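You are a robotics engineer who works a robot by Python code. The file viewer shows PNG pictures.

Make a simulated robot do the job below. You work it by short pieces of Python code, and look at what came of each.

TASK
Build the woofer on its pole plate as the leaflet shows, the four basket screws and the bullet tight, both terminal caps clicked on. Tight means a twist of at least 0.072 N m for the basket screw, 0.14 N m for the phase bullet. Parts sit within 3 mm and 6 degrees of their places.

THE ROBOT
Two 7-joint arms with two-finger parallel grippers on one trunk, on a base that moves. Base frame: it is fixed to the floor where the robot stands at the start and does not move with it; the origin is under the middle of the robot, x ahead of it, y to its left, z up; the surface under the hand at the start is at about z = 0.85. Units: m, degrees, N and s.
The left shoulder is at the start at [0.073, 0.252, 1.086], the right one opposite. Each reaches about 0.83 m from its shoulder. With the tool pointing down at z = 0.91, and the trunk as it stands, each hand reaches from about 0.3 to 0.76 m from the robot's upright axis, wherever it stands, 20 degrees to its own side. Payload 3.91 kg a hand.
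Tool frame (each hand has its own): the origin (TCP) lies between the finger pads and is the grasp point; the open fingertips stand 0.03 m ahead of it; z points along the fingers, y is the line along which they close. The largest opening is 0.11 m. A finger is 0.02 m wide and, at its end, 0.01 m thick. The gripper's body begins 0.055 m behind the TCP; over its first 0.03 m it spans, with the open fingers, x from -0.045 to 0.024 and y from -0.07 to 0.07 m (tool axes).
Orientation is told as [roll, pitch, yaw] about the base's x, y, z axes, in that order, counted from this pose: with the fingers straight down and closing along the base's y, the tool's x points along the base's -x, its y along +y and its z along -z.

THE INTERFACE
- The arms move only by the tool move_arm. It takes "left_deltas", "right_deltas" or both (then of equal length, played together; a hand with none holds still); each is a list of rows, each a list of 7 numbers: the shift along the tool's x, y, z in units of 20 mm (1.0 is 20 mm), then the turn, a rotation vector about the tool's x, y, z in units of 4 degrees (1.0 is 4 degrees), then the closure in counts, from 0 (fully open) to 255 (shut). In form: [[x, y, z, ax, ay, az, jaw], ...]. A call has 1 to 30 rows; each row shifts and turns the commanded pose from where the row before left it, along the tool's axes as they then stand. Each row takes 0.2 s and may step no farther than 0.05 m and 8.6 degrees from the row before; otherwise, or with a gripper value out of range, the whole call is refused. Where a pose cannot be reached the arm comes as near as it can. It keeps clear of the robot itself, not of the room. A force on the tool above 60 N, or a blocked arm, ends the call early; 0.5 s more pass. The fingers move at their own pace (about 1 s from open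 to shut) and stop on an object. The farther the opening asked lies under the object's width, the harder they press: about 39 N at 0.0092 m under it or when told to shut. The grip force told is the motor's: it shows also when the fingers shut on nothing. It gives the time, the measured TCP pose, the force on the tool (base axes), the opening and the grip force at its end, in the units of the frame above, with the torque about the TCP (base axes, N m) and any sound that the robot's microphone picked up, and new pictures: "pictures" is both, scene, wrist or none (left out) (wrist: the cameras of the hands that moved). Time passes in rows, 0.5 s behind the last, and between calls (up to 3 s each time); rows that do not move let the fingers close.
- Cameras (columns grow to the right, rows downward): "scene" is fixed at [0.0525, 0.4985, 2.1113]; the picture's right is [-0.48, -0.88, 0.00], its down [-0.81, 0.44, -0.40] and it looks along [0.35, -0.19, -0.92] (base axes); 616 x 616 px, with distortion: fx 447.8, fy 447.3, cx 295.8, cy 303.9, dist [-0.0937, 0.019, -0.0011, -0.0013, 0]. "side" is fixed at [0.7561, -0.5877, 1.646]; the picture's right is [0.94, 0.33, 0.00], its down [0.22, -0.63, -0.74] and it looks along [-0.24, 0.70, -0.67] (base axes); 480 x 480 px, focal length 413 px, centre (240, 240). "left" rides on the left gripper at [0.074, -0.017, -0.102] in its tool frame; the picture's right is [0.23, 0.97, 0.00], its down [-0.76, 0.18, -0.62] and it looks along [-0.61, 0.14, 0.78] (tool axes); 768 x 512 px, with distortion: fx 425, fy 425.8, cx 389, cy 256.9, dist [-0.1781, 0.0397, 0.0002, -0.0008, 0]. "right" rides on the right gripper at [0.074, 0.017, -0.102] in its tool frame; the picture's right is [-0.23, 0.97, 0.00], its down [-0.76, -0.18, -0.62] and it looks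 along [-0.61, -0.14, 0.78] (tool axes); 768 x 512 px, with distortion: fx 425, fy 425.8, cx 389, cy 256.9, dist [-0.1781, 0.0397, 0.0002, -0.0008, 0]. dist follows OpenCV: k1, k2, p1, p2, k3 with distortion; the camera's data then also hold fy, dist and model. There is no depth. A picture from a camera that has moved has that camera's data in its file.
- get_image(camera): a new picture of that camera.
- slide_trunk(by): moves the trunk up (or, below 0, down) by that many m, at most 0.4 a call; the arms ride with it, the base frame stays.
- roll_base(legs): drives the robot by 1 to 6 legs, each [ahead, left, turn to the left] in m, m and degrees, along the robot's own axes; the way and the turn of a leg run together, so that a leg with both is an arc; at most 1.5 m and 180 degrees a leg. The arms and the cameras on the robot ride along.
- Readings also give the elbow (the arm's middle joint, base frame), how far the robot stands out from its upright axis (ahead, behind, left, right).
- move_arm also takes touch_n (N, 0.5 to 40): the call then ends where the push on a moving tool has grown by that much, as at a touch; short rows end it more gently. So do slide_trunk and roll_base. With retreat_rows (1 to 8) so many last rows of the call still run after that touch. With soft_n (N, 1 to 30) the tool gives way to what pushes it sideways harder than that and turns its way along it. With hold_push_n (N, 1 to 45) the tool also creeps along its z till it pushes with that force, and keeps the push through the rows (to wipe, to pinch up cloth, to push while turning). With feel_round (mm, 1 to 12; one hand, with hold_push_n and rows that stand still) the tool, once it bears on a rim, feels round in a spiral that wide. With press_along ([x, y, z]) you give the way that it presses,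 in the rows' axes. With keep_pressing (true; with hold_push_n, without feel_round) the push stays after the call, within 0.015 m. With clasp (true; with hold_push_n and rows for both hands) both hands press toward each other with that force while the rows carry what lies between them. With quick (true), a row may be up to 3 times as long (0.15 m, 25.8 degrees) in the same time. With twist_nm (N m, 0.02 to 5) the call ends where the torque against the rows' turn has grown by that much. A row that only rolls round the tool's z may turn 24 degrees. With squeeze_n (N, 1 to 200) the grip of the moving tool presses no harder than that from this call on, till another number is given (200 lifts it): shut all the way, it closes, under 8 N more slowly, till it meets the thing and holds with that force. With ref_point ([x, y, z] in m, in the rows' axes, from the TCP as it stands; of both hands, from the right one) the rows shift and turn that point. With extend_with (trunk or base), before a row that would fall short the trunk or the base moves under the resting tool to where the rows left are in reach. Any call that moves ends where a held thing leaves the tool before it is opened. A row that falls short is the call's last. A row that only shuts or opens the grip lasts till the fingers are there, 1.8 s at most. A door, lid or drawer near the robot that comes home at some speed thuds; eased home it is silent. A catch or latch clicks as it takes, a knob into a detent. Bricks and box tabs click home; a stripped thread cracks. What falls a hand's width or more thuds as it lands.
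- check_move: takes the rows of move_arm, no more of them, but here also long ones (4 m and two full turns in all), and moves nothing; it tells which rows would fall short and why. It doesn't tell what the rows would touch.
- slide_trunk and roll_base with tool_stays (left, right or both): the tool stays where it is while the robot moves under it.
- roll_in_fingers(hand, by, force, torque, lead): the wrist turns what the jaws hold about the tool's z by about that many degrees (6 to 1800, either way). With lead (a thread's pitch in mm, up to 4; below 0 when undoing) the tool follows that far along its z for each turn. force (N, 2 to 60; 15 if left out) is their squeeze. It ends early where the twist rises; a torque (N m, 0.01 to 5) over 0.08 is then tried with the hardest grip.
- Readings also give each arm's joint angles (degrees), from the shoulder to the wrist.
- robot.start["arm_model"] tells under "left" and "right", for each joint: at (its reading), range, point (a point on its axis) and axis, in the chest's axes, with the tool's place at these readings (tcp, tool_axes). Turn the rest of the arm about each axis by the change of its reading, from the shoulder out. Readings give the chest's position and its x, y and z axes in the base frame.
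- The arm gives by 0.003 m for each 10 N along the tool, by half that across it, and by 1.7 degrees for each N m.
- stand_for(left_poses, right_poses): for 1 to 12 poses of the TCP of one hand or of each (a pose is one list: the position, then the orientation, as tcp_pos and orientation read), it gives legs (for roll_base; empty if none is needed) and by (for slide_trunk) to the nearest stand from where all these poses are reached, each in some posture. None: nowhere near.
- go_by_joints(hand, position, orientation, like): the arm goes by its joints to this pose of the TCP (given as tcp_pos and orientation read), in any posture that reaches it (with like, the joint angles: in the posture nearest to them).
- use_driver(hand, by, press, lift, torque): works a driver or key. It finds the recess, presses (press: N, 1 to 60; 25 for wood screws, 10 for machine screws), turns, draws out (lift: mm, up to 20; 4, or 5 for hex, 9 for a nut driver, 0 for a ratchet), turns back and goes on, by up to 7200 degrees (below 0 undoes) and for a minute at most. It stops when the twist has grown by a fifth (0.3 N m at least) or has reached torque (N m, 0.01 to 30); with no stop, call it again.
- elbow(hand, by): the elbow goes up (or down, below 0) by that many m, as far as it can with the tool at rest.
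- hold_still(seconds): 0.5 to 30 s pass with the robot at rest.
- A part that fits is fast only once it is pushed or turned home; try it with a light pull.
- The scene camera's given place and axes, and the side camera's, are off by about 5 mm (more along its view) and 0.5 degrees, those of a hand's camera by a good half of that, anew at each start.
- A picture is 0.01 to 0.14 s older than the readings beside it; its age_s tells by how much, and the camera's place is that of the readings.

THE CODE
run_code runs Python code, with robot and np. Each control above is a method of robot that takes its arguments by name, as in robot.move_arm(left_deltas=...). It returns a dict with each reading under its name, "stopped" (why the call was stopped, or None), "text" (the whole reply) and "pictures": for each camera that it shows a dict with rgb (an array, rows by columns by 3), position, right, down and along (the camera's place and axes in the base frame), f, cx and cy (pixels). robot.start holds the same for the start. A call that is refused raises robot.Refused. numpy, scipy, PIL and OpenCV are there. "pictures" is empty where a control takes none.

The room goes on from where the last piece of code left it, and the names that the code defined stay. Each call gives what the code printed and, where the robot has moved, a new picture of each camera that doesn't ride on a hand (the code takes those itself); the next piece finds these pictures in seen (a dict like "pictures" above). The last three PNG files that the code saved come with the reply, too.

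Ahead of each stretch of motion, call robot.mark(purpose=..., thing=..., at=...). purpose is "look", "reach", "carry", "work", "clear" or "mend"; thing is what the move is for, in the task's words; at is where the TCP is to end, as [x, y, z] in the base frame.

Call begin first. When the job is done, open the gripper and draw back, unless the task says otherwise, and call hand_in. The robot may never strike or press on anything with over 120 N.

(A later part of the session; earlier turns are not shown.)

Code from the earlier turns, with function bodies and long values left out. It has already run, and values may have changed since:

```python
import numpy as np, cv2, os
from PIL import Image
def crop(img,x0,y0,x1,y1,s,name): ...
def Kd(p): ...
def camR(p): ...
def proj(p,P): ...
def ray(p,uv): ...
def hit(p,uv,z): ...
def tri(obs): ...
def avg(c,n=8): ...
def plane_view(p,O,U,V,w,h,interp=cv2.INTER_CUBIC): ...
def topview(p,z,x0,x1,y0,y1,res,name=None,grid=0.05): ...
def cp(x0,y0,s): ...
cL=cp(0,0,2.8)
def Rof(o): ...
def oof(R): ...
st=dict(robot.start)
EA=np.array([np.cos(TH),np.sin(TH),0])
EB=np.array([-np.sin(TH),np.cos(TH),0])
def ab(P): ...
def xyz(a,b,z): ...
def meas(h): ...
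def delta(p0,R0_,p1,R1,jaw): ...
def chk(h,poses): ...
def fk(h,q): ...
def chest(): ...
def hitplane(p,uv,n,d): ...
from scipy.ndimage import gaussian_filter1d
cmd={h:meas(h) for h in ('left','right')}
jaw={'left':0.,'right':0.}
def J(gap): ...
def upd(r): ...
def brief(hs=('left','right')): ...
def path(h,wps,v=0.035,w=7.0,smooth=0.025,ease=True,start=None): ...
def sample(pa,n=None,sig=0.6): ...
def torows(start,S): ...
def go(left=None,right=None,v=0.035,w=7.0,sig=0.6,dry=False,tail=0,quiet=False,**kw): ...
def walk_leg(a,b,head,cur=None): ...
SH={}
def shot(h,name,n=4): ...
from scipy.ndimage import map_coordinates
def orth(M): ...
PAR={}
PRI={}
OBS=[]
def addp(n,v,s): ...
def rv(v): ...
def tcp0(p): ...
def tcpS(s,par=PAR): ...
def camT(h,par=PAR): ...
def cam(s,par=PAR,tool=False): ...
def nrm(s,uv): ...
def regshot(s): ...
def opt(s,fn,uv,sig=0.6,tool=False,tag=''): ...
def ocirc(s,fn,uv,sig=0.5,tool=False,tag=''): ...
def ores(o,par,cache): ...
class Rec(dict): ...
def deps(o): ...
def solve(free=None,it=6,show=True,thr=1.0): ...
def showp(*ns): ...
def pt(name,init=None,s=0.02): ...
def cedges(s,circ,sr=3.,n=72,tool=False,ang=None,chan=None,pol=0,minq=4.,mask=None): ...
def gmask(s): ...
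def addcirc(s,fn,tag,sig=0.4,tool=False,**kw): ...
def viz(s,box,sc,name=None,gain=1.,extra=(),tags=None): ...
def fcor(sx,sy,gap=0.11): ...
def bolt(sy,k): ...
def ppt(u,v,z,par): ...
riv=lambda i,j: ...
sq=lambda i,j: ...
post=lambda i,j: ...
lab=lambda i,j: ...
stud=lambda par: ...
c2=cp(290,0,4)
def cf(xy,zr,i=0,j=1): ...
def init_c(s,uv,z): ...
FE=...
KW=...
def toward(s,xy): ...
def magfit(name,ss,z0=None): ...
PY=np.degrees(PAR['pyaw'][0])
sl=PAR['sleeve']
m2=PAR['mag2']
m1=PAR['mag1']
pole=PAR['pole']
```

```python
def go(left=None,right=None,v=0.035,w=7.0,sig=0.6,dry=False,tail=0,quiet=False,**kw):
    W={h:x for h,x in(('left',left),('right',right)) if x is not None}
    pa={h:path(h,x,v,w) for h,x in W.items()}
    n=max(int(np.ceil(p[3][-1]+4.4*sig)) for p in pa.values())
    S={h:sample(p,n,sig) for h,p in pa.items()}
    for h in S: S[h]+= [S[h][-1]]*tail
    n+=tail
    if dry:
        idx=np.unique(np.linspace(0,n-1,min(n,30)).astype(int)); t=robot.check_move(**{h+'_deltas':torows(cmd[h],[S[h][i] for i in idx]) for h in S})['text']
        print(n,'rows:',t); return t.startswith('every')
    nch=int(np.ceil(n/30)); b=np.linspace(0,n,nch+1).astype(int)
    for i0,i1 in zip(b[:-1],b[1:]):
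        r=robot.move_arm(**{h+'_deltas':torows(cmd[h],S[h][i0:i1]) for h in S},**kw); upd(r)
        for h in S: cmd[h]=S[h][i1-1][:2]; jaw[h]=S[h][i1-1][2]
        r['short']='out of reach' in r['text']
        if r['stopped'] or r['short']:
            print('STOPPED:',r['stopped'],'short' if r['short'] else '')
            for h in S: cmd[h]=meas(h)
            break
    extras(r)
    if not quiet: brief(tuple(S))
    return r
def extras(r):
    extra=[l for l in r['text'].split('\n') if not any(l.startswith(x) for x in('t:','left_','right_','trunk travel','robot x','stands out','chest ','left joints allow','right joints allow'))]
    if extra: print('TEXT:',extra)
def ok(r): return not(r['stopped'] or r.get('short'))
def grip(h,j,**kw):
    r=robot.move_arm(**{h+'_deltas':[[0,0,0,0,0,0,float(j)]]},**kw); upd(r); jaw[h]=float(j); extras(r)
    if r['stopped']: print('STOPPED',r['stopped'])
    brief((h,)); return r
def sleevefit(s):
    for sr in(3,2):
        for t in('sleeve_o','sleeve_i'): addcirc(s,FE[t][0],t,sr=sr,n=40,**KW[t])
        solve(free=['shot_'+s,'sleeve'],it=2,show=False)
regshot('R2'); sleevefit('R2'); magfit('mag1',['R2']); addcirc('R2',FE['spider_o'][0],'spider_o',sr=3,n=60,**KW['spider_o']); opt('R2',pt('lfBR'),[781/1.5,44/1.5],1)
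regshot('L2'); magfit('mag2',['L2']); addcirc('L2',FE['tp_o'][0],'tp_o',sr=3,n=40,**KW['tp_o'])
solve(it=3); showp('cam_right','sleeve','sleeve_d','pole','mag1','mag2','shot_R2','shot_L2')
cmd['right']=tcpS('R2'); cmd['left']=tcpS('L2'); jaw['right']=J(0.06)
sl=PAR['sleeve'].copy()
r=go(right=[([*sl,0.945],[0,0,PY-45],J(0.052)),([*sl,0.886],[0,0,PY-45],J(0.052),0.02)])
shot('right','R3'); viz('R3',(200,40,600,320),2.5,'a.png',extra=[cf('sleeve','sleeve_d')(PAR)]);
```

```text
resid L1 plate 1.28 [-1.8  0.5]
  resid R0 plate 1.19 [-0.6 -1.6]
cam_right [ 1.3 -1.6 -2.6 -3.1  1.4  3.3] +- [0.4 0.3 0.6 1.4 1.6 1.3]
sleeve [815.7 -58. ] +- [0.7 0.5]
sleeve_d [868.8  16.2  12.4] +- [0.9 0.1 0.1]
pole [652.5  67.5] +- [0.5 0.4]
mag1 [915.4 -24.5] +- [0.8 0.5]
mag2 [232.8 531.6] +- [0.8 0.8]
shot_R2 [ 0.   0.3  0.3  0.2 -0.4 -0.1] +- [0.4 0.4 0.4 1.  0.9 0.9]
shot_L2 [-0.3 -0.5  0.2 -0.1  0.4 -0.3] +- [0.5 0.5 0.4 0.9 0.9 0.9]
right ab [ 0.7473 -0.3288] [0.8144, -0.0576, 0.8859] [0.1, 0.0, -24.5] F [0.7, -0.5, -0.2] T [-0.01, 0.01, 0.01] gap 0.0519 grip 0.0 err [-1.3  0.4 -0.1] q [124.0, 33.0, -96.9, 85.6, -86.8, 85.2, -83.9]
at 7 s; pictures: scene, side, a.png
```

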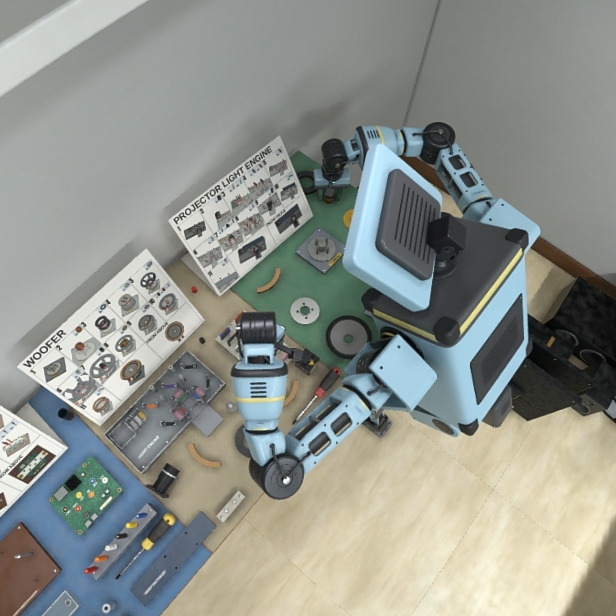

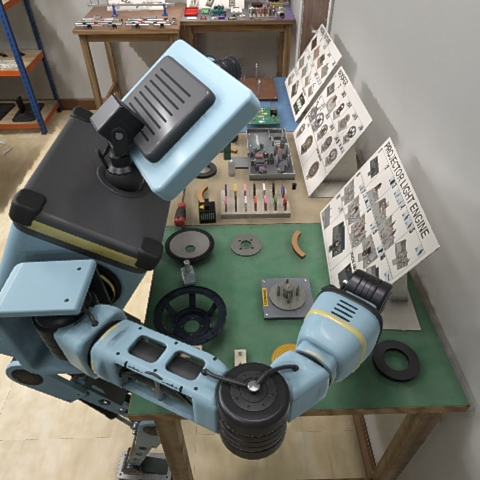

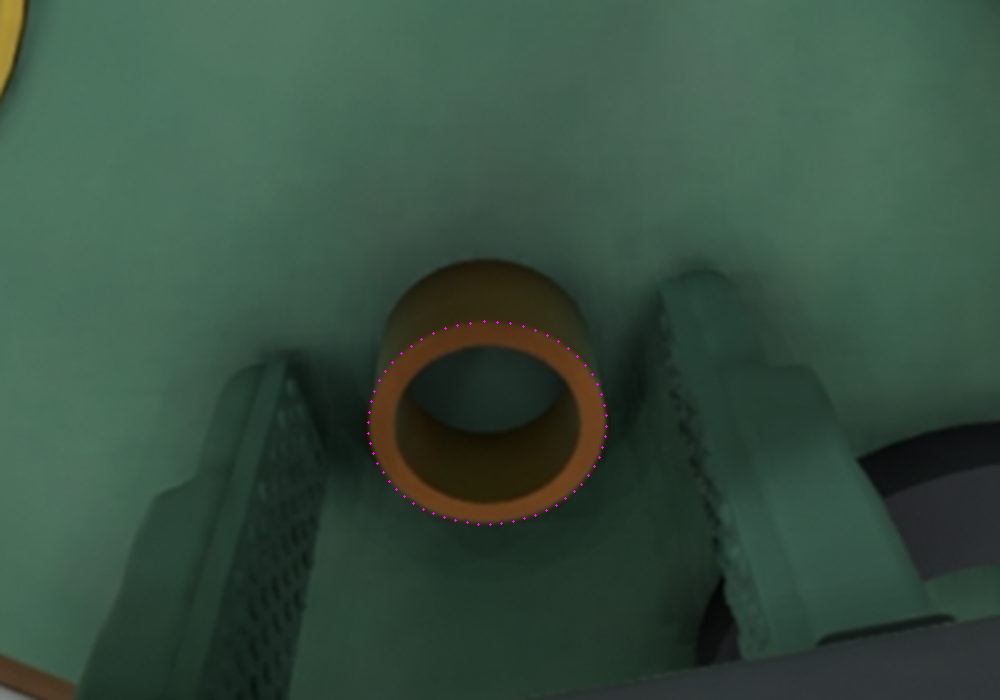

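```python
regshot('R3'); sleevefit('R3'); solve(it=2,show=False); t,R=tcpS('R3'); print('sleeve in tool',np.round(R.T@([*PAR['sleeve'],PAR['sleeve_d'][0]]-t)*1000,1))
r=grip('right',255,squeeze_n=20)
pole=PAR['pole'].copy()
robot.mark(purpose='carry',thing='copper sleeve',at=[float(pole[0]),float(pole[1]),0.902])
r=go(right=[([*sl,0.94],None),([sl[0]-0.03,sl[1]+0.02,0.965],None),([*pole,0.965],None),([*pole,0.948],None,None,0.015)])
shot('right','R4'); viz('R4',(200,0,600,320),2.5,'a.png',extra=[cf('pole','pt_d')(PAR),cf('pole','bp_d')(PAR)]+[post(i,j)(PAR) for i,j in((1,0),(-1,0),(0,1),(0,-1))]);
```

```text
sleeve in tool [-0.6  0.2 17.4]
right ab [ 0.7473 -0.3288] [0.8144, -0.0576, 0.8857] [0.1, 0.0, -24.5] F [-0.3, 0.4, -0.3] T [0.03, -0.03, 0.0] gap 0.0305 grip 18.9 err [-1.3  0.4 -0.3] q [124.0, 33.0, -96.9, 85.7, -86.9, 85.2, -83.9]
right ab [ 0.6362 -0.1542] [0.6509, 0.0693, 0.9475] [0.1, 0.0, -24.5] F [0.6, 0.3, 0.0] T [-0.02, 0.01, -0.01] gap 0.0305 grip 18.6 err [-1.6  1.7 -0.5] q [130.9, 15.5, -93.9, 98.5, -80.4, 87.4, -53.7]
at 11 s; pictures: scene, side, a.png
```

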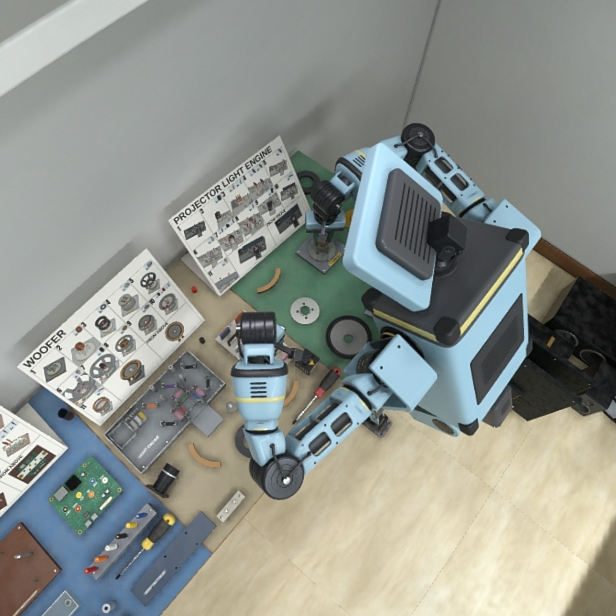

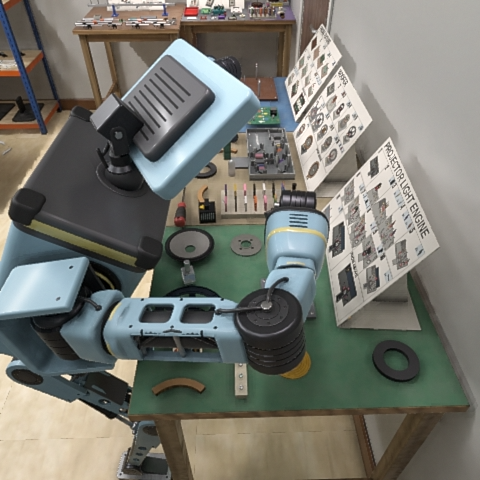

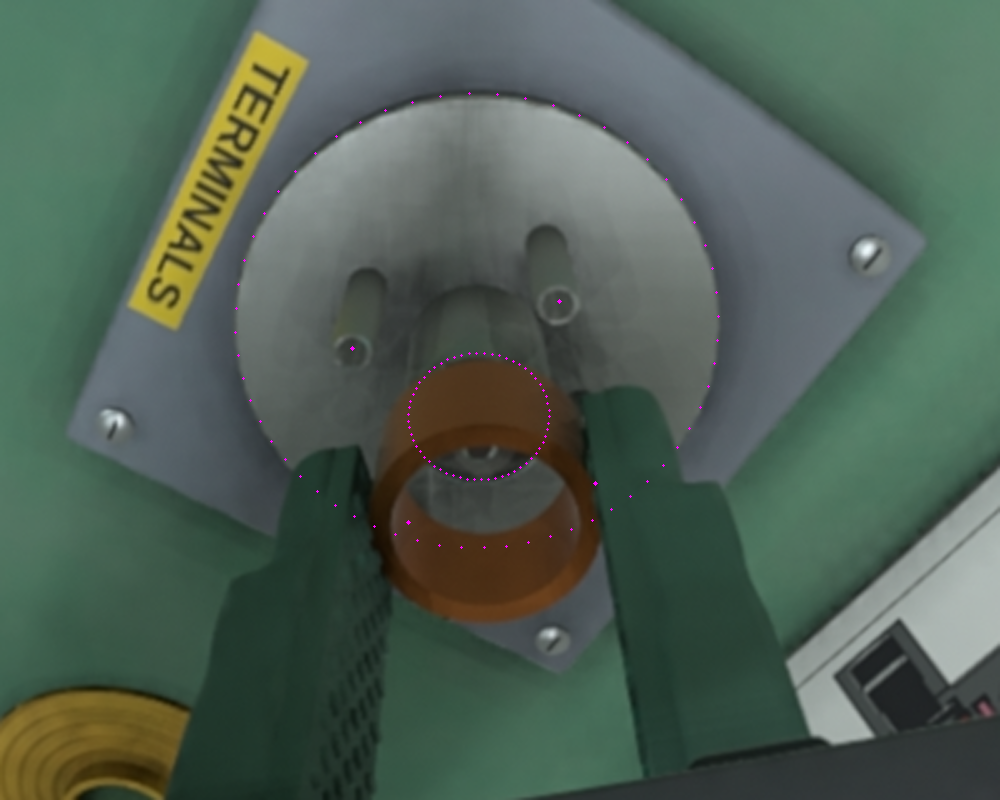

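```python
c4=cp(200,0,2.5); regshot('R4')
for fn,uv in[(post(-1,0),c4(352,351)),(post(0,1),c4(558,304)),(sq(-1,-1),c4(66,435)),(sq(1,1),c4(927,241)),(sq(1,-1),c4(561,671)),(lab(0,1),c4(255,30)),(lab(1,1),c4(308,59)),(lab(0,-1),c4(128,305)),(lab(1,-1),c4(178,331)),(riv(-1,-1),c4(115,425)),(riv(1,1),c4(869,255)),(riv(1,-1),c4(552,640))]:
    opt('R4',fn,uv,0.6,tag='plate')
a=toward('R4',PAR['pole']); addcirc('R4',FE['bp'][0],'bp',sr=2,n=50,ang=(a-110,a+110),**KW['bp'])
addp('ih_sleeve',[-0.0006,0,0.0174],[.002,.0002,.001])
ihs=lambda par:(*par['ih_sleeve'],par['sleeve_d'][1])
addcirc('R4',ihs,'ih',tool=True,sr=3,n=30,ang=(120,240),chan=[-1,.5,.5])
addcirc('R4',lambda par:(*par['ih_sleeve'],par['sleeve_d'][2]),'ih2',tool=True,sr=3,n=30,ang=(-60,60),chan=[-.5,.7,.7])
solve(it=3); showp('cam_right','pole','post','pt_d','ih_sleeve','shot_R4','pyaw')
def hover(s,ih,target):
    t,R=tcpS(s); P=t+R@np.array(ih); e=np.array(target[:2])-P[:2]; print('part at',np.round(P,4),'needs',np.round(e*1000,2),'tool',np.round(oof(R),2)); return e
e=hover('R4',PAR['ih_sleeve'],PAR['pole'])
viz('R4',(300,80,500,280),5,'a.png',1.3);
```

```text
resid L1 plate 1.54 [-2.1  0.6]
  resid R0 plate 1.44 [-1.  -1.8]
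cam_right [ 1.5 -1.5 -2.6 -3.   0.5  3.6] +- [0.4 0.2 0.6 1.2 1.3 1.2]
pole [652.6  67.5] +- [0.4 0.3]
post [ 23.  896.6] +- [0.1 0.7]
pt_d [896.8  11.3] +- [0.7 0.1]
ih_sleeve [-0.5 -0.1 17.4] +- [0.6 0.1 0.8]
shot_R4 [-0.3  0.3  0.1 -0.1 -0.4 -0.6] +- [0.3 0.3 0.4 0.9 1.  0.9]
pyaw [360.4] +- [1.5]
part at [0.6525 0.0683 0.9302] needs [ 0.13 -0.79] tool [  0.15  -0.   -24.53]
at 11 s; pictures: a.png
```

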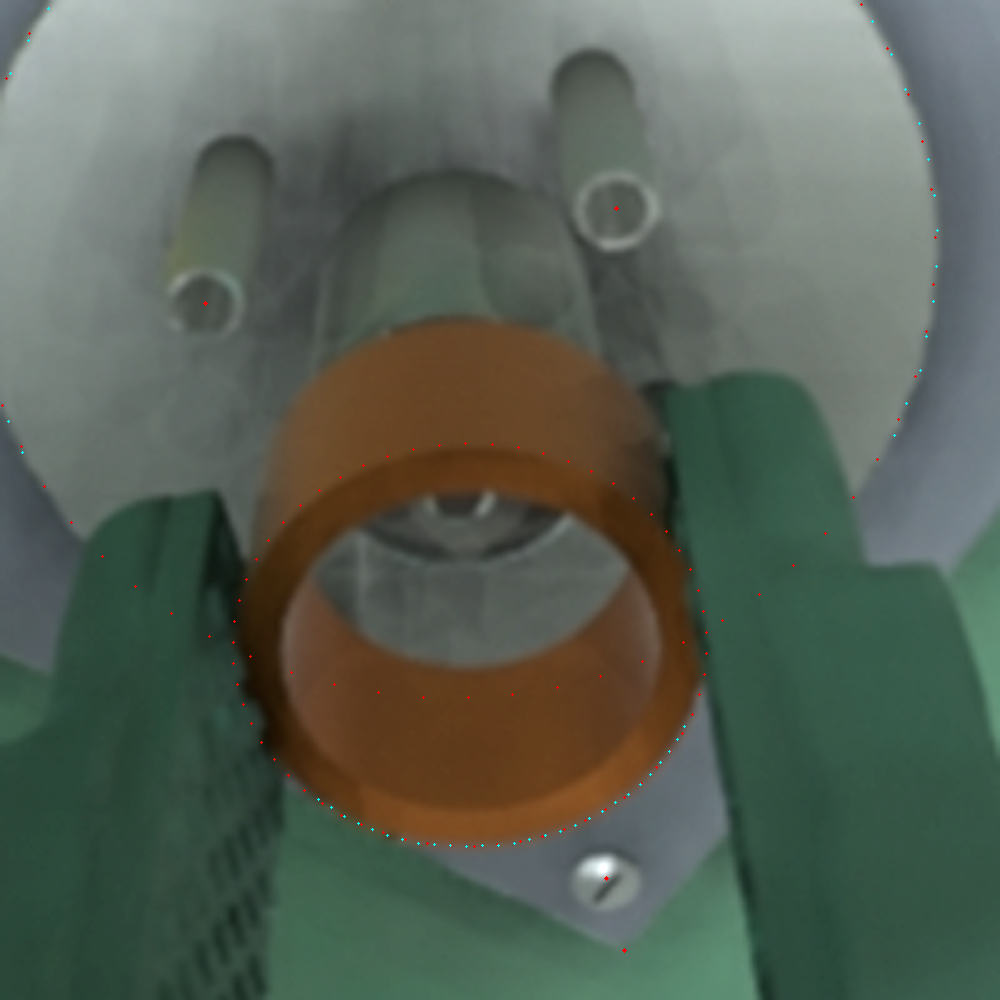

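```python
cmd['right']=tcpS('R4'); t=cmd['right'][0].copy(); t[:2]+=e
r=go(right=[(t+[0,0,-0.006],[0,0,PY-45],None,0.005),(t+[0,0,-0.040],None,None,0.005),(t+[0,0,-0.048],None,None,0.002)],touch_n=4,sig=0.3)
shot('right','R5'); viz('R5',(200,0,600,320),2.5,'a.png',1.2,extra=[cf('pole','pt_d')(PAR),(*PAR['pole'],0.866+0.0188,0.0162)]);
```

```text
STOPPED: stopped in row 13 (right hand): the force on the tool changed by as much as was asked; the commanded pose now lies on the row's line, as far along as the tool got 
TEXT: ["stopped in row 13 (right hand): the force on the tool changed by as much as was asked; the commanded pose now lies on the row's line, as far along as the tool got"]
right ab [ 0.637  -0.1545] [0.6518, 0.0693, 0.9048] [0.2, -0.1, -24.5] F [-0.2, 0.8, 0.5] T [-0.02, 0.01, -0.02] gap 0.0305 grip 19.1 err [0. 0. 0.] q [127.0, 15.5, -96.5, 99.2, -84.8, 84.2, -53.1]
at 14 s; pictures: scene, side, a.png
```

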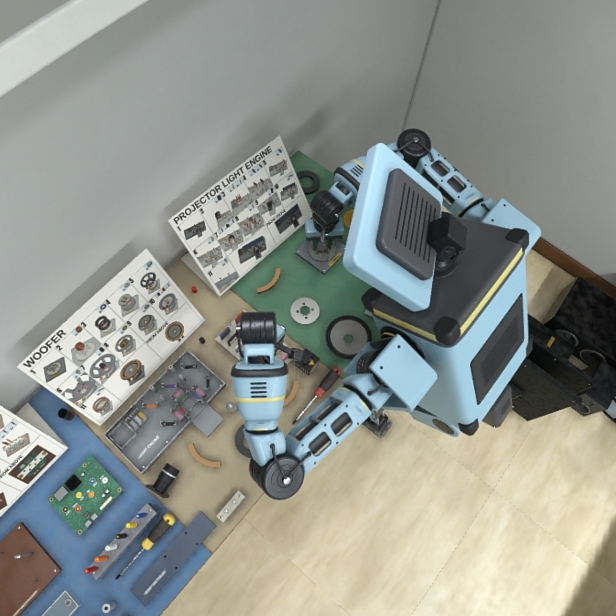

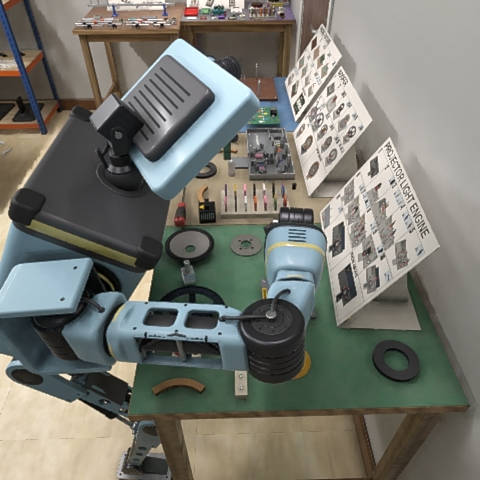

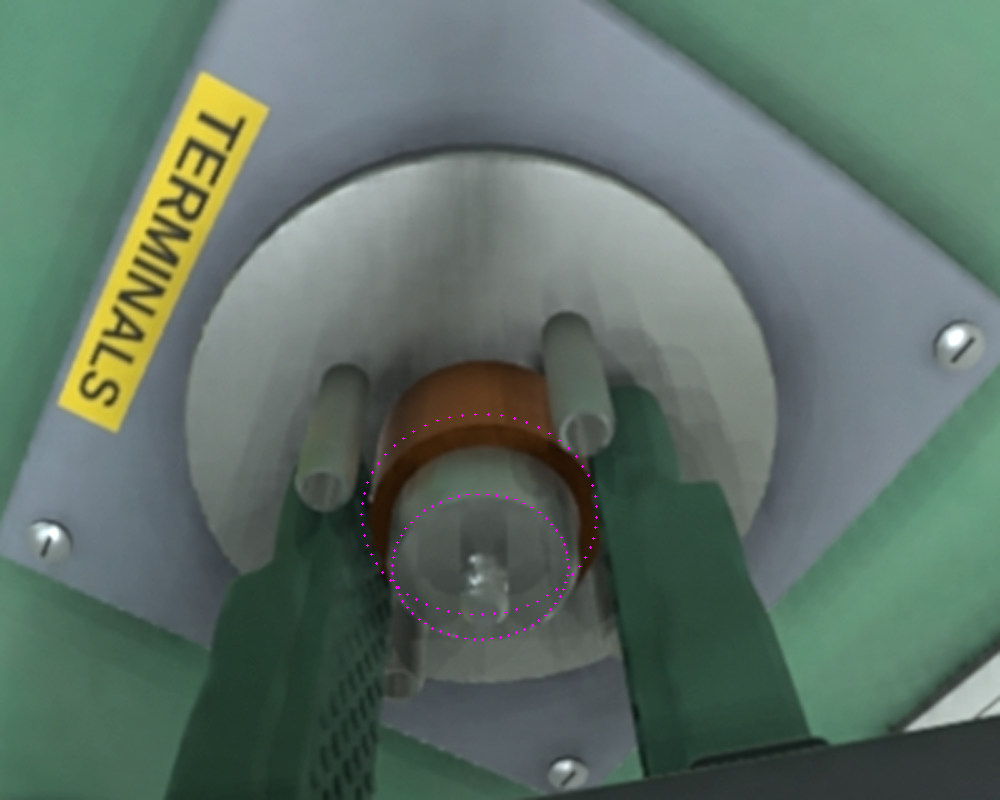

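```python
r=robot.move_arm(right_deltas=[[0,0,0,0,0,0,255]]*6,hold_push_n=8); upd(r); extras(r); cmd['right']=meas('right'); brief(('right',))
shot('right','R6'); viz('R6',(300,80,500,280),4,'a.png',1.2,extra=[cf('pole','pt_d')(PAR),(*PAR['pole'],0.866+0.0188,0.0162),(*PAR['pole'],0.8664,0.0162),cf('pole','bp_d')(PAR)]);
```

```text
right ab [ 0.637  -0.1544] [0.6518, 0.0694, 0.9047] [0.1, -0.1, -24.5] F [0.2, -0.2, 8.2] T [-0.13, 0.08, 0.0] gap 0.0305 grip 19.0 err [0. 0. 0.] q [126.9, 15.5, -96.5, 99.1, -84.8, 84.3, -53.1]
at 16 s; pictures: scene, side, a.png
```

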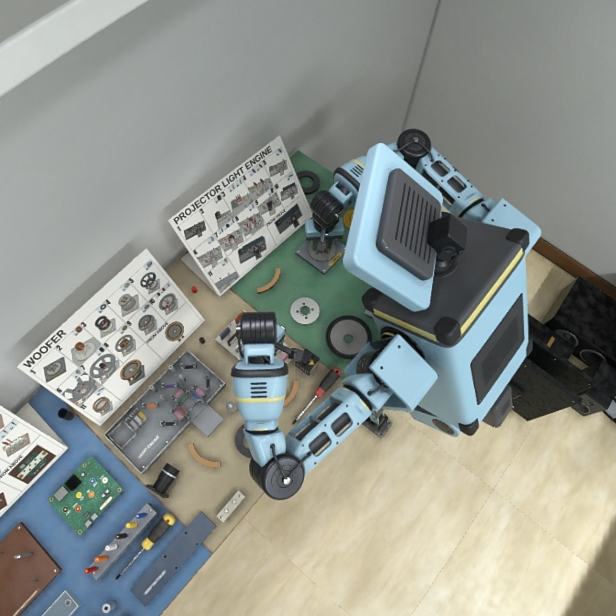

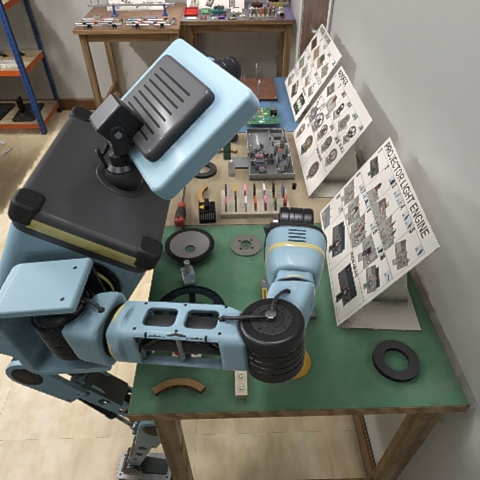

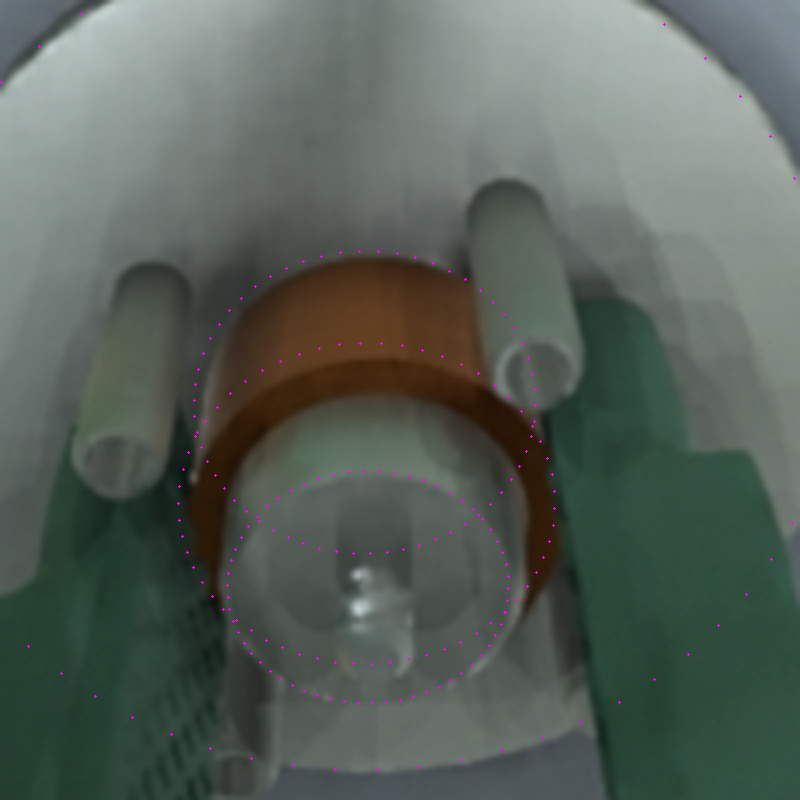

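```python
regshot('R6')
for fn,uv in[(post(-1,0),c4(321,490)),(post(0,1),c4(586,432)),(lab(0,1),c4(202,71)),(lab(1,1),c4(270,108)),(lab(0,-1),c4(58,406)),(lab(1,-1),c4(116,433)),(riv(-1,-1),c4(48,541)),(riv(1,1),c4(958,346)),(riv(1,-1),c4(568,774))]:
    opt('R6',fn,uv,0.7,tag='plate')
a=toward('R6',PAR['pole']); addcirc('R6',FE['bp'][0],'bp',sr=3,n=50,ang=(a-100,a+100),**KW['bp'])
solve(it=3); print(tcpS('R6')[0],tcpS('R3')[0]); showp('bp_d','post','pt_d','sq','tz','sleeve_d')
# sleeve height from the picture before the grip
a=toward('R3',PAR['sleeve']); addp('tmpz',0.85,0.01)
for s,xy,z0 in(('R3','sleeve',0.85),('R6','pole',0.867)):
    a=toward(s,PAR[xy]); e=cedges(s,(*PAR[xy],z0,PAR['sleeve_d'][1]),sr=4,n=15,ang=(a-35,a+25))
    zz=np.arange(z0-0.008,z0+0.008,0.0001); er=[np.median(np.linalg.norm(hit(cam(s),e,z)[:,:2]-PAR[xy],axis=1)-PAR['sleeve_d'][1]) for z in zz]; print(s,'bottom z',zz[np.argmin(np.abs(er))])
```

```text
resid L1 plate 1.61 [-2.2  0.7]
  resid L1 plate 1.01 [-1.4 -0.3]
  resid R0 plate 1.34 [-0.9 -1.7]
  resid R4 plate 1.04 [0.3 1.4]
[0.65211051 0.06825357 0.90432022] [ 0.81514856 -0.05788056  0.88633035]
bp_d [866.5  44.7] +- [0.7 0.1]
post [ 23.1 896.6] +- [0.1 0.6]
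pt_d [896.8  11.3] +- [0.7 0.1]
sq [ 61.3 860.8] +- [0.1 0.7]
tz [849.5] +- [0.8]
sleeve_d [869.   16.1  12.5] +- [0.7 0.1 0.1]
R3 bottom z 0.8493999999999992
R6 bottom z 0.8670999999999991
at 16 s; pictures: none, as the robot has not moved
```

```python
cmd['right']=tcpS('R6'); t=cmd['right'][0].copy(); cmd['right']=(t-[0,0,0.0024],cmd['right'][1])
robot.mark(purpose='clear',thing='copper sleeve',at=[float(t[0]),float(t[1]),0.95])
r=grip('right',J(0.044))
m1=PAR['mag1'].copy(); M1=np.array([*m1,0.0])
robot.mark(purpose='reach',thing='first magnet ring',at=[float(m1[0]),float(m1[1]),0.8825])
W=[([t[0],t[1],0.955],None,J(0.044),0.025),(xyz(0.74,-0.345,0.965),[0,0,PY-20],0),(M1-0.01*EB-0.005*EA+[0,0,0.935],[0,0,PY-10],0),(M1+[0,0,0.912],None,0,0.02)]
if go(right=W,dry=True): r=go(right=W)
shot('right','R7'); regshot('R7'); magfit('mag1',['R7']); solve(it=2); showp('mag1','mag_d','shot_R7')
e=hover('R7',[0,0,0.03],PAR['mag1']); viz('R7',(0,0,768,512),1.5,'a.png',1.3);
```

```text
right ab [ 0.6369 -0.1544] [0.6517, 0.0693, 0.9047] [0.2, -0.1, -24.5] F [0.1, -0.6, 0.4] T [0.0, 0.01, -0.02] gap 0.0445 grip 0.1 err [-0.4  1.   2.8] q [126.9, 15.5, -96.5, 99.3, -84.8, 84.2, -53.0]
16 rows: every row is in reach
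right ab [ 0.8544 -0.3308] [0.9159, -0.0234, 0.91] [0.1, 0.2, 10.9] F [-0.1, -0.4, -0.9] T [0.01, 0.0, 0.03] gap 0.1101 grip 0.1 err [ 0.4  1.  -2. ] q [122.6, 14.7, -92.9, 43.4, -86.8, 89.8, -143.0]
  resid L1 plate 1.6 [-2.2  0.6]
  resid L1 plate 1.01 [-1.4 -0.3]
  resid R0 plate 1.33 [-0.9 -1.6]
  resid R4 plate 1.02 [0.3 1.4]
mag1 [915.6 -24.1] +- [0.5 0.4]
mag_d [860.6  47.9  27.1] +- [0.7 0.1 0.1]
shot_R7 [-0.1 -0.5  0.1 -0.2 -0.1  0. ] +- [0.4 0.3 0.4 1.  1.  1. ]
part at [ 0.9165 -0.0241  0.8803] needs [-0.92 -0.08] tool [ 0.15  0.15 10.87]
at 20 s; pictures: scene, side, a.png
```

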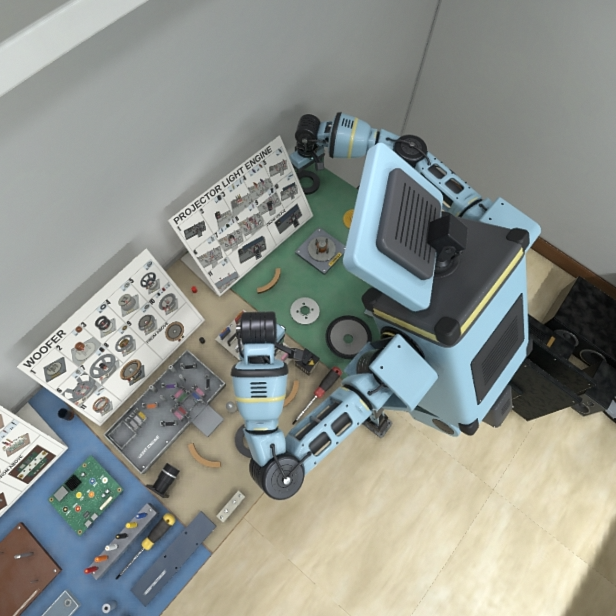

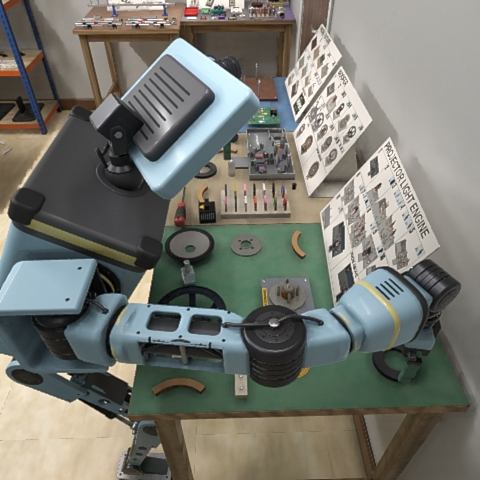

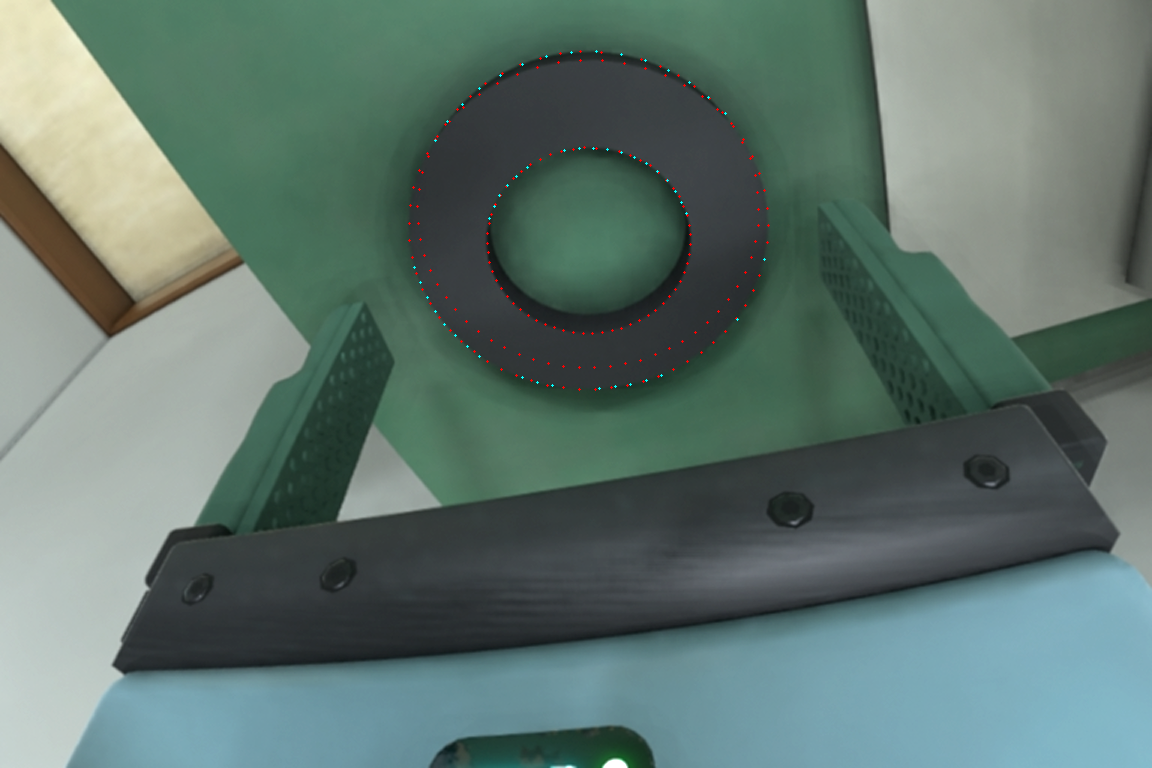

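```python
cmd['right']=tcpS('R7'); m1=PAR['mag1'].copy(); M1=np.array([*m1,0.0])
r=go(right=[(M1+[0,0,0.883],[0,0,PY-10],J(0.106),0.012)],sig=0.4)
if ok(r):
    r=grip('right',255,squeeze_n=200)
    pole=PAR['pole'].copy(); PO=np.array([*pole,0.])
    robot.mark(purpose='carry',thing='first magnet ring',at=[float(pole[0]),float(pole[1]),0.90])
    W=[(M1-0.006*EB+[0,0,0.93],None,None,0.02),(xyz(0.75,-0.34,0.96),None),(xyz(0.66,-0.27,0.965),None),(PO+[0,0,0.962],None),(PO+[0,0,0.945],None,None,0.015)]
    if go(right=W,dry=True): r=go(right=W,v=0.03)
    shot('right','R8'); viz('R8',(150,0,650,340),2.5,'a.png',1.3,extra=[cf('pole','pt_d')(PAR),cf('pole','bp_d')(PAR),((0,0,0.0224,0.0479),1),((0,0,0.0224,0.0271),1)]+[post(i,j)(PAR) for i,j in((1,0),(-1,0),(0,1),(0,-1))]);
```

```text
right ab [ 0.8544 -0.33  ] [0.9156, -0.0227, 0.8836] [-0.3, -0.3, 10.3] F [-0.4, 0.3, 0.0] T [-0.01, 0.01, -0.02] gap 0.1061 grip 0.2 err [-0.   1.4  0.6] q [120.3, 15.1, -93.6, 44.8, -88.0, 87.2, -141.5]
right ab [ 0.8538 -0.3308] [0.9153, -0.0236, 0.8833] [-0.2, -0.3, 10.4] F [0.6, -1.4, -0.2] T [0.05, 0.07, -0.02] gap 0.0955 grip 38.3 err [-0.3  0.5  0.3] q [120.3, 15.1, -93.6, 44.6, -88.0, 87.1, -141.6]
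16 rows: every row is in reach
right ab [ 0.6382 -0.1545] [0.6529, 0.0697, 0.9437] [-0.2, -0.1, 10.3] F [-0.6, -0.3, -3.4] T [0.03, -0.01, 0.0] gap 0.0955 grip 38.5 err [ 0.3  2.  -1.3] q [128.6, 15.2, -92.1, 98.0, -82.3, 89.3, -88.6]
at 26 s; pictures: scene, side, a.png
```

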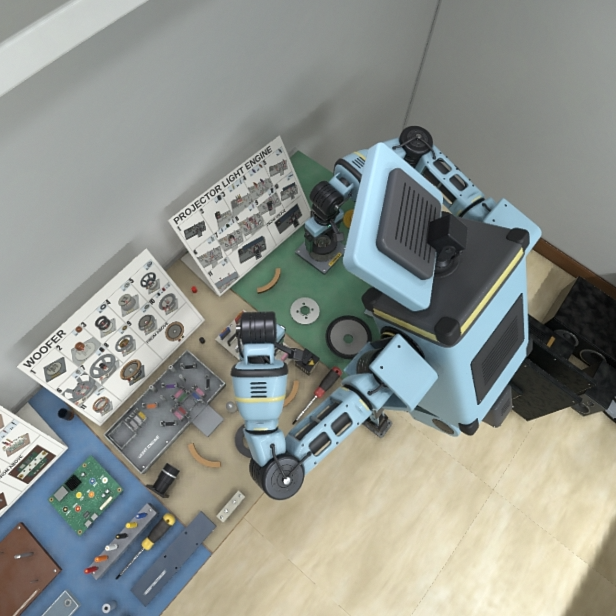

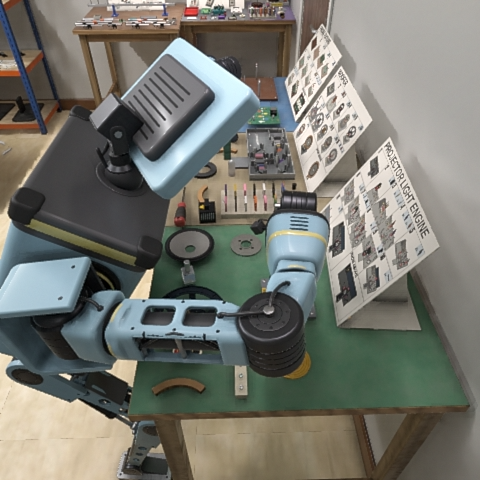

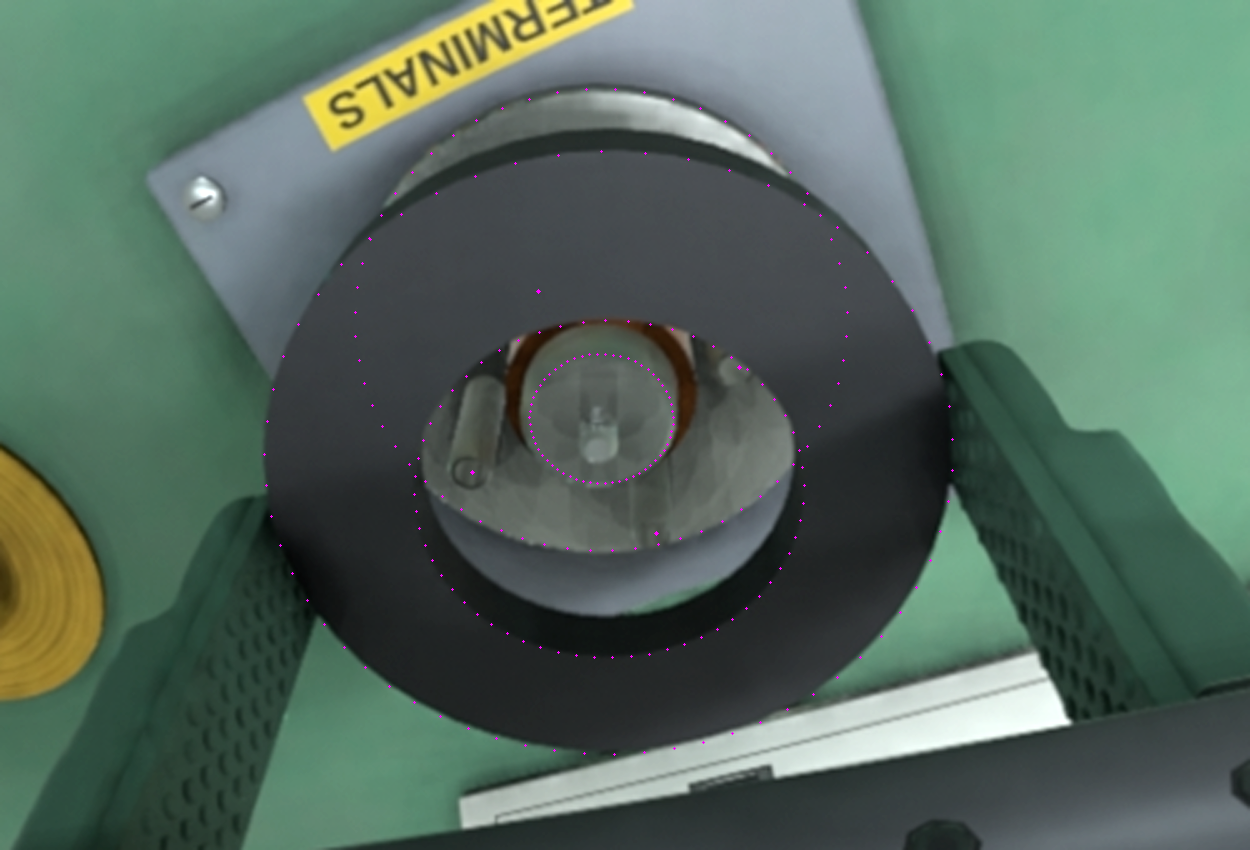

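```python
_ores0=ores
def ores(o,par,cache):
    if o['k']!='l': return _ores0(o,par,cache)
    key=(o['s'],o['tool'])
    if key not in cache:
        q=cam(o['s'],par,o['tool']); cache[key]=(q['position'],np.array([q['right'],q['down'],q['along']]),q['f'])
    c,Rc,f=cache[key]; A,B=o['fn'](par); l=np.cross(Rc@(A-c),Rc@(B-c)); l/=np.hypot(l[0],l[1]); return o['n']@l*f
def pedges(s,u,tg,sr=2.5,chan=None,minq=3.,mask=None,absq=False):
    nn=np.c_[tg[:,1],-tg[:,0]]; im=SH[s].get('rgbf',SH[s]['rgb']).astype(np.float32); Hh,Ww=im.shape[:2]; ss=np.arange(-sr-1.5,sr+1.51,0.25); out=[]
    for a,b,t_ in zip(u,nn,tg):
        if not(sr+1<a[0]<Ww-sr-2 and sr+1<a[1]<Hh-sr-2): continue
        if mask is not None and mask[int(a[1]),int(a[0])]: continue
        pr=0
        for k in(-1,0,1):
            pp=a+k*t_+ss[:,None]*b; pr=pr+np.stack([map_coordinates(im[...,c],[pp[:,1],pp[:,0]],order=1,mode='nearest') for c in range(3)],1)/3
        gd=gaussian_filter1d(pr,2.4,axis=0,order=1,mode='nearest')*4
        gq=(np.linalg.norm(gd,axis=1) if chan is None else np.abs(gd@np.array(chan,float)))[6:-6]; s2=ss[6:-6]; i=int(np.argmax(gq))
        if i==0 or i==len(gq)-1 or gq[i]<minq: continue
        d=(gq[i-1]-gq[i+1])/(2*(gq[i-1]-2*gq[i]+gq[i+1])+1e-9); out.append(a+b*(s2[i]+d*.25))
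    return np.array(out).reshape(-1,2)
MASKS={}
_gmask0=gmask
def gmask(s): return _gmask0(s)|MASKS.get(s,0)
def maskcyl(s,cyls):
    """cyls: (x,y,z0,z1,r,in_tool)"""
    m=np.zeros(SH[s]['rgb'].shape[:2],np.uint8); th=np.linspace(0,6.283,40)
    for x,y,z0,z1,r,tl in cyls:
        P=np.vstack([np.c_[x+r*np.cos(th),y+r*np.sin(th),np.full(40,z)] for z in(z0,z1)]); cv2.fillConvexPoly(m,cv2.convexHull(np.clip(proj(cam(s,tool=tl),P),-3000,3000).astype(np.int32)),1)
    MASKS[s]=cv2.dilate(m,np.ones((7,7),np.uint8))
def addline(s,fa,fb,tag,n=12,sig=0.4,tool=False,**kw):
    OBS[:]=[o for o in OBS if not(o['s']==s and o['tag']==tag)]
    q=cam(s,tool=tool); A,B=np.array(fa(PAR)),np.array(fb(PAR)); k=np.linspace(.1,.9,n)[:,None]; u=proj(q,A+(B-A)*k); tg=proj(q,A+(B-A)*(k+.01))-u; tg/=np.linalg.norm(tg,axis=1)[:,None]
    e=pedges(s,u,tg,mask=gmask(s),**kw)
    if len(e)>=3: regshot(s); OBS.append(dict(k='l',s=s,fn=lambda par:(np.array(fa(par)),np.array(fb(par))),n=nrm(s,e),sig=sig*np.sqrt(max(1,len(e)/2.5)),tool=tool,tag=tag,uv=e))
    return len(e)
def platefit(s,srs=(4,2),bp=False):
    regshot(s)
    for sr in srs:
        ns=[]
        for k,(A,B) in enumerate([((0,-1),(0,1)),((1,-1),(1,1)),((0,-1),(1,-1)),((0,1),(1,1))]): ns.append(addline(s,lab(*A),lab(*B),f'lab{k}',n=12 if k<2 else 4,sr=sr,chan=[.5,.5,-1],minq=8))
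        c=cam(s)['position']
        for k,(A,B) in enumerate([((-1,-1),(-1,1)),((-1,1),(1,1)),((1,1),(1,-1)),((1,-1),(-1,-1))]):
            mid=(sq(*A)(PAR)+sq(*B)(PAR))/2; out=mid[:2]-PAR['pole']; vis=(c[:2]-mid[:2])@out>0
            ns.append(addline(s,sq(*A),sq(*B),f'sq{k}',n=16,sr=sr,chan=[.4,0,.7] if vis else [.7,-1,.7],minq=4))
        if bp: ns.append(addcirc(s,FE['bp'][0],'bp',sr=sr,n=60,**KW['bp']))
        solve(free=['shot_'+s],it=3,show=sr==srs[-1])
    print('edge points',ns)
def viz(s,box,sc,name=None,gain=1.,extra=(),tags=None):
    x0,y0,x1,y1=box; im=cv2.resize(SH[s]['rgb'][y0:y1,x0:x1],None,fx=sc,fy=sc,interpolation=cv2.INTER_CUBIC); im=np.clip(im*float(gain),0,255).astype(np.uint8)
    f=lambda u:(int(round(np.clip((u[0]-x0+.5)*sc,-9999,9999))),int(round(np.clip((u[1]-y0+.5)*sc,-9999,9999))))
    def dc(q,c,col):
        x,y,z,r=c; th=np.linspace(0,2*np.pi,60,endpoint=False)
        for u in proj(q,np.c_[x+r*np.cos(th),y+r*np.sin(th),np.full(60,z)]): cv2.circle(im,f(u),1,col,-1)
    for o in OBS:
        if o['s']!=s or (tags is not None and o['tag'] not in tags): continue
        q=cam(s,tool=o['tool'])
        if o['k']=='pt': cv2.circle(im,f(proj(q,o['fn'](PAR))[0]),2,(255,0,0),-1)
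        elif o['k']=='l':
            A,B=o['fn'](PAR)
            for u in proj(q,A+(B-A)*np.linspace(0,1,9)[:,None]): cv2.circle(im,f(u),1,(255,0,0),-1)
        else: dc(q,o['fn'](PAR),(255,0,0))
        for u in o.get('uv',[]): cv2.circle(im,f(u),1,(0,255,255),-1)
    for e in extra:
        tl=len(e)==2; e=e[0] if tl else e; q=cam(s,tool=tl)
        if len(e)==4: dc(q,e,(255,0,255))
        else: cv2.circle(im,f(proj(q,e)[0]),2,(255,0,255),-1)
    if name: Image.fromarray(im).save(name)
    return im
for s in('R4','R6'): platefit(s)
def magin(s,name,z):
    addp(name,[0,0,z],[.003,.0002,.001]); MASKS.pop(s,None)
    for sr in(4,2):
        addcirc(s,lambda par:(*par[name],par['mag_d'][1]),'iho',tool=True,sr=sr,n=30,ang=(100,260))
        addcirc(s,lambda par:(*par[name][:2],par[name][2]+par['mag_d'][0]-par['tz'][0],par['mag_d'][1]),'ihb',tool=True,sr=sr,n=30,ang=(-60,60))
        solve(free=[name],it=2,show=sr==2)
    maskcyl(s,[(*PAR[name],PAR[name][2]+0.011,0.048,True)])
regshot('R8'); magin('R8','ih_m1',0.0224); platefit('R8')
c8=cp(150,0,2.5); opt('R8',post(0,-1),c8(469,472),0.6,tag='plate'); opt('R8',stud,c8(598,448),0.7,tag='plate'); opt('R8',riv(-1,-1),c8(204,199),0.6,tag='plate')
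solve(it=3); showp('cam_right','pole','pyaw','ih_m1','mag_d','shot_R8','sq')
e=hover('R8',PAR['ih_m1'],PAR['pole']); viz('R8',(150,0,650,340),2.5,'a.png',1.3);
```

```text
resid R4 plate 1.2 [0.6 1.6]
  resid R4 sq1 1.46 10
edge points [12, 12, 4, 4, 13, 10, 9, 10]
  resid R6 plate 1.09 [-0.8 -1.3]
  resid R6 plate 1.39 [ 1.2 -1.6]
  resid R6 sq1 1.7 9
edge points [12, 12, 4, 4, 14, 9, 6, 7]
edge points [7, 12, 4, 0, 8, 9, 0, 5]
  resid L1 plate 1.14 [-1.6 -0.1]
  resid R0 plate 1.07 [-1.5 -0.3]
  resid R0 plate 1.55 [-1.3 -1.8]
  resid R0 plate 1.24 [-1.3 -1.1]
  resid R0 plate 1.28 [1.5 1. ]
  resid R4 plate 1.14 [-1.2  1.1]
  resid R4 plate 1.09 [ 1.5 -0.4]
  resid R4 plate 1.22 [0.7 1.6]
cam_right [ 1.8 -1.4 -2.5 -2.8 -1.7  3.7] +- [0.3 0.2 0.5 0.9 1.1 1.1]
pole [652.7  67.7] +- [0.4 0.2]
pyaw [362.7] +- [1.2]
ih_m1 [ 0.1  0.  22.7] +- [0.3 0.1 0.5]
mag_d [860.9  48.   27.1] +- [0.6 0.1 0.1]
shot_R8 [-0.1  0.3  0.1 -0.3 -0.1  0.5] +- [0.2 0.2 0.3 1.  1.  0.9]
sq [ 61.7 860.5] +- [0.1 0.6]
part at [0.6531 0.069  0.9215] needs [-0.34 -1.36] tool [-0.3  -0.03 10.35]
at 26 s; pictures: a.png
```

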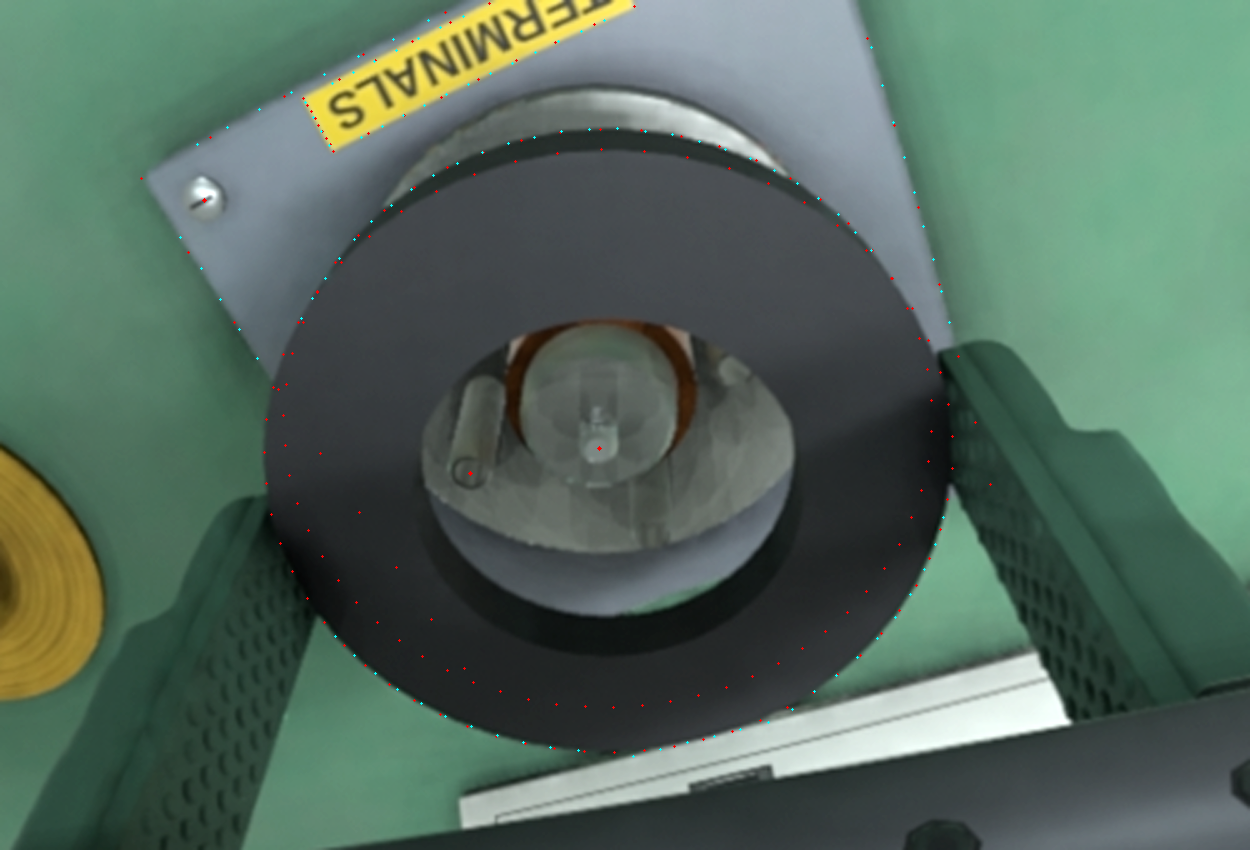

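```python
cmd['right']=tcpS('R8'); t=cmd['right'][0].copy(); t[:2]+=e
r=go(right=[(t+[0,0,-0.008],[0,0,10.35],None,0.005),(t+[0,0,-0.038],None,None,0.005),(t+[0,0,-0.047],None,None,0.002)],touch_n=6,sig=0.3)
print('sank',t[2]-st['right_tcp_pos'][2])
```

```text
STOPPED: stopped in row 14 (right hand): the force on the tool changed by as much as was asked; the commanded pose now lies on the row's line, as far along as the tool got 
TEXT: ["stopped in row 14 (right hand): the force on the tool changed by as much as was asked; the commanded pose now lies on the row's line, as far along as the tool got"]
right ab [ 0.6365 -0.1548] [0.6514, 0.0688, 0.9009] [-0.2, -0.4, 10.5] F [0.6, 0.6, -2.4] T [0.0, -0.01, 0.02] gap 0.0955 grip 38.9 err [0. 0. 0.] q [124.7, 15.5, -94.7, 99.3, -86.9, 86.0, -87.6]
sank 0.0433346769038464
at 30 s; pictures: scene, side
```

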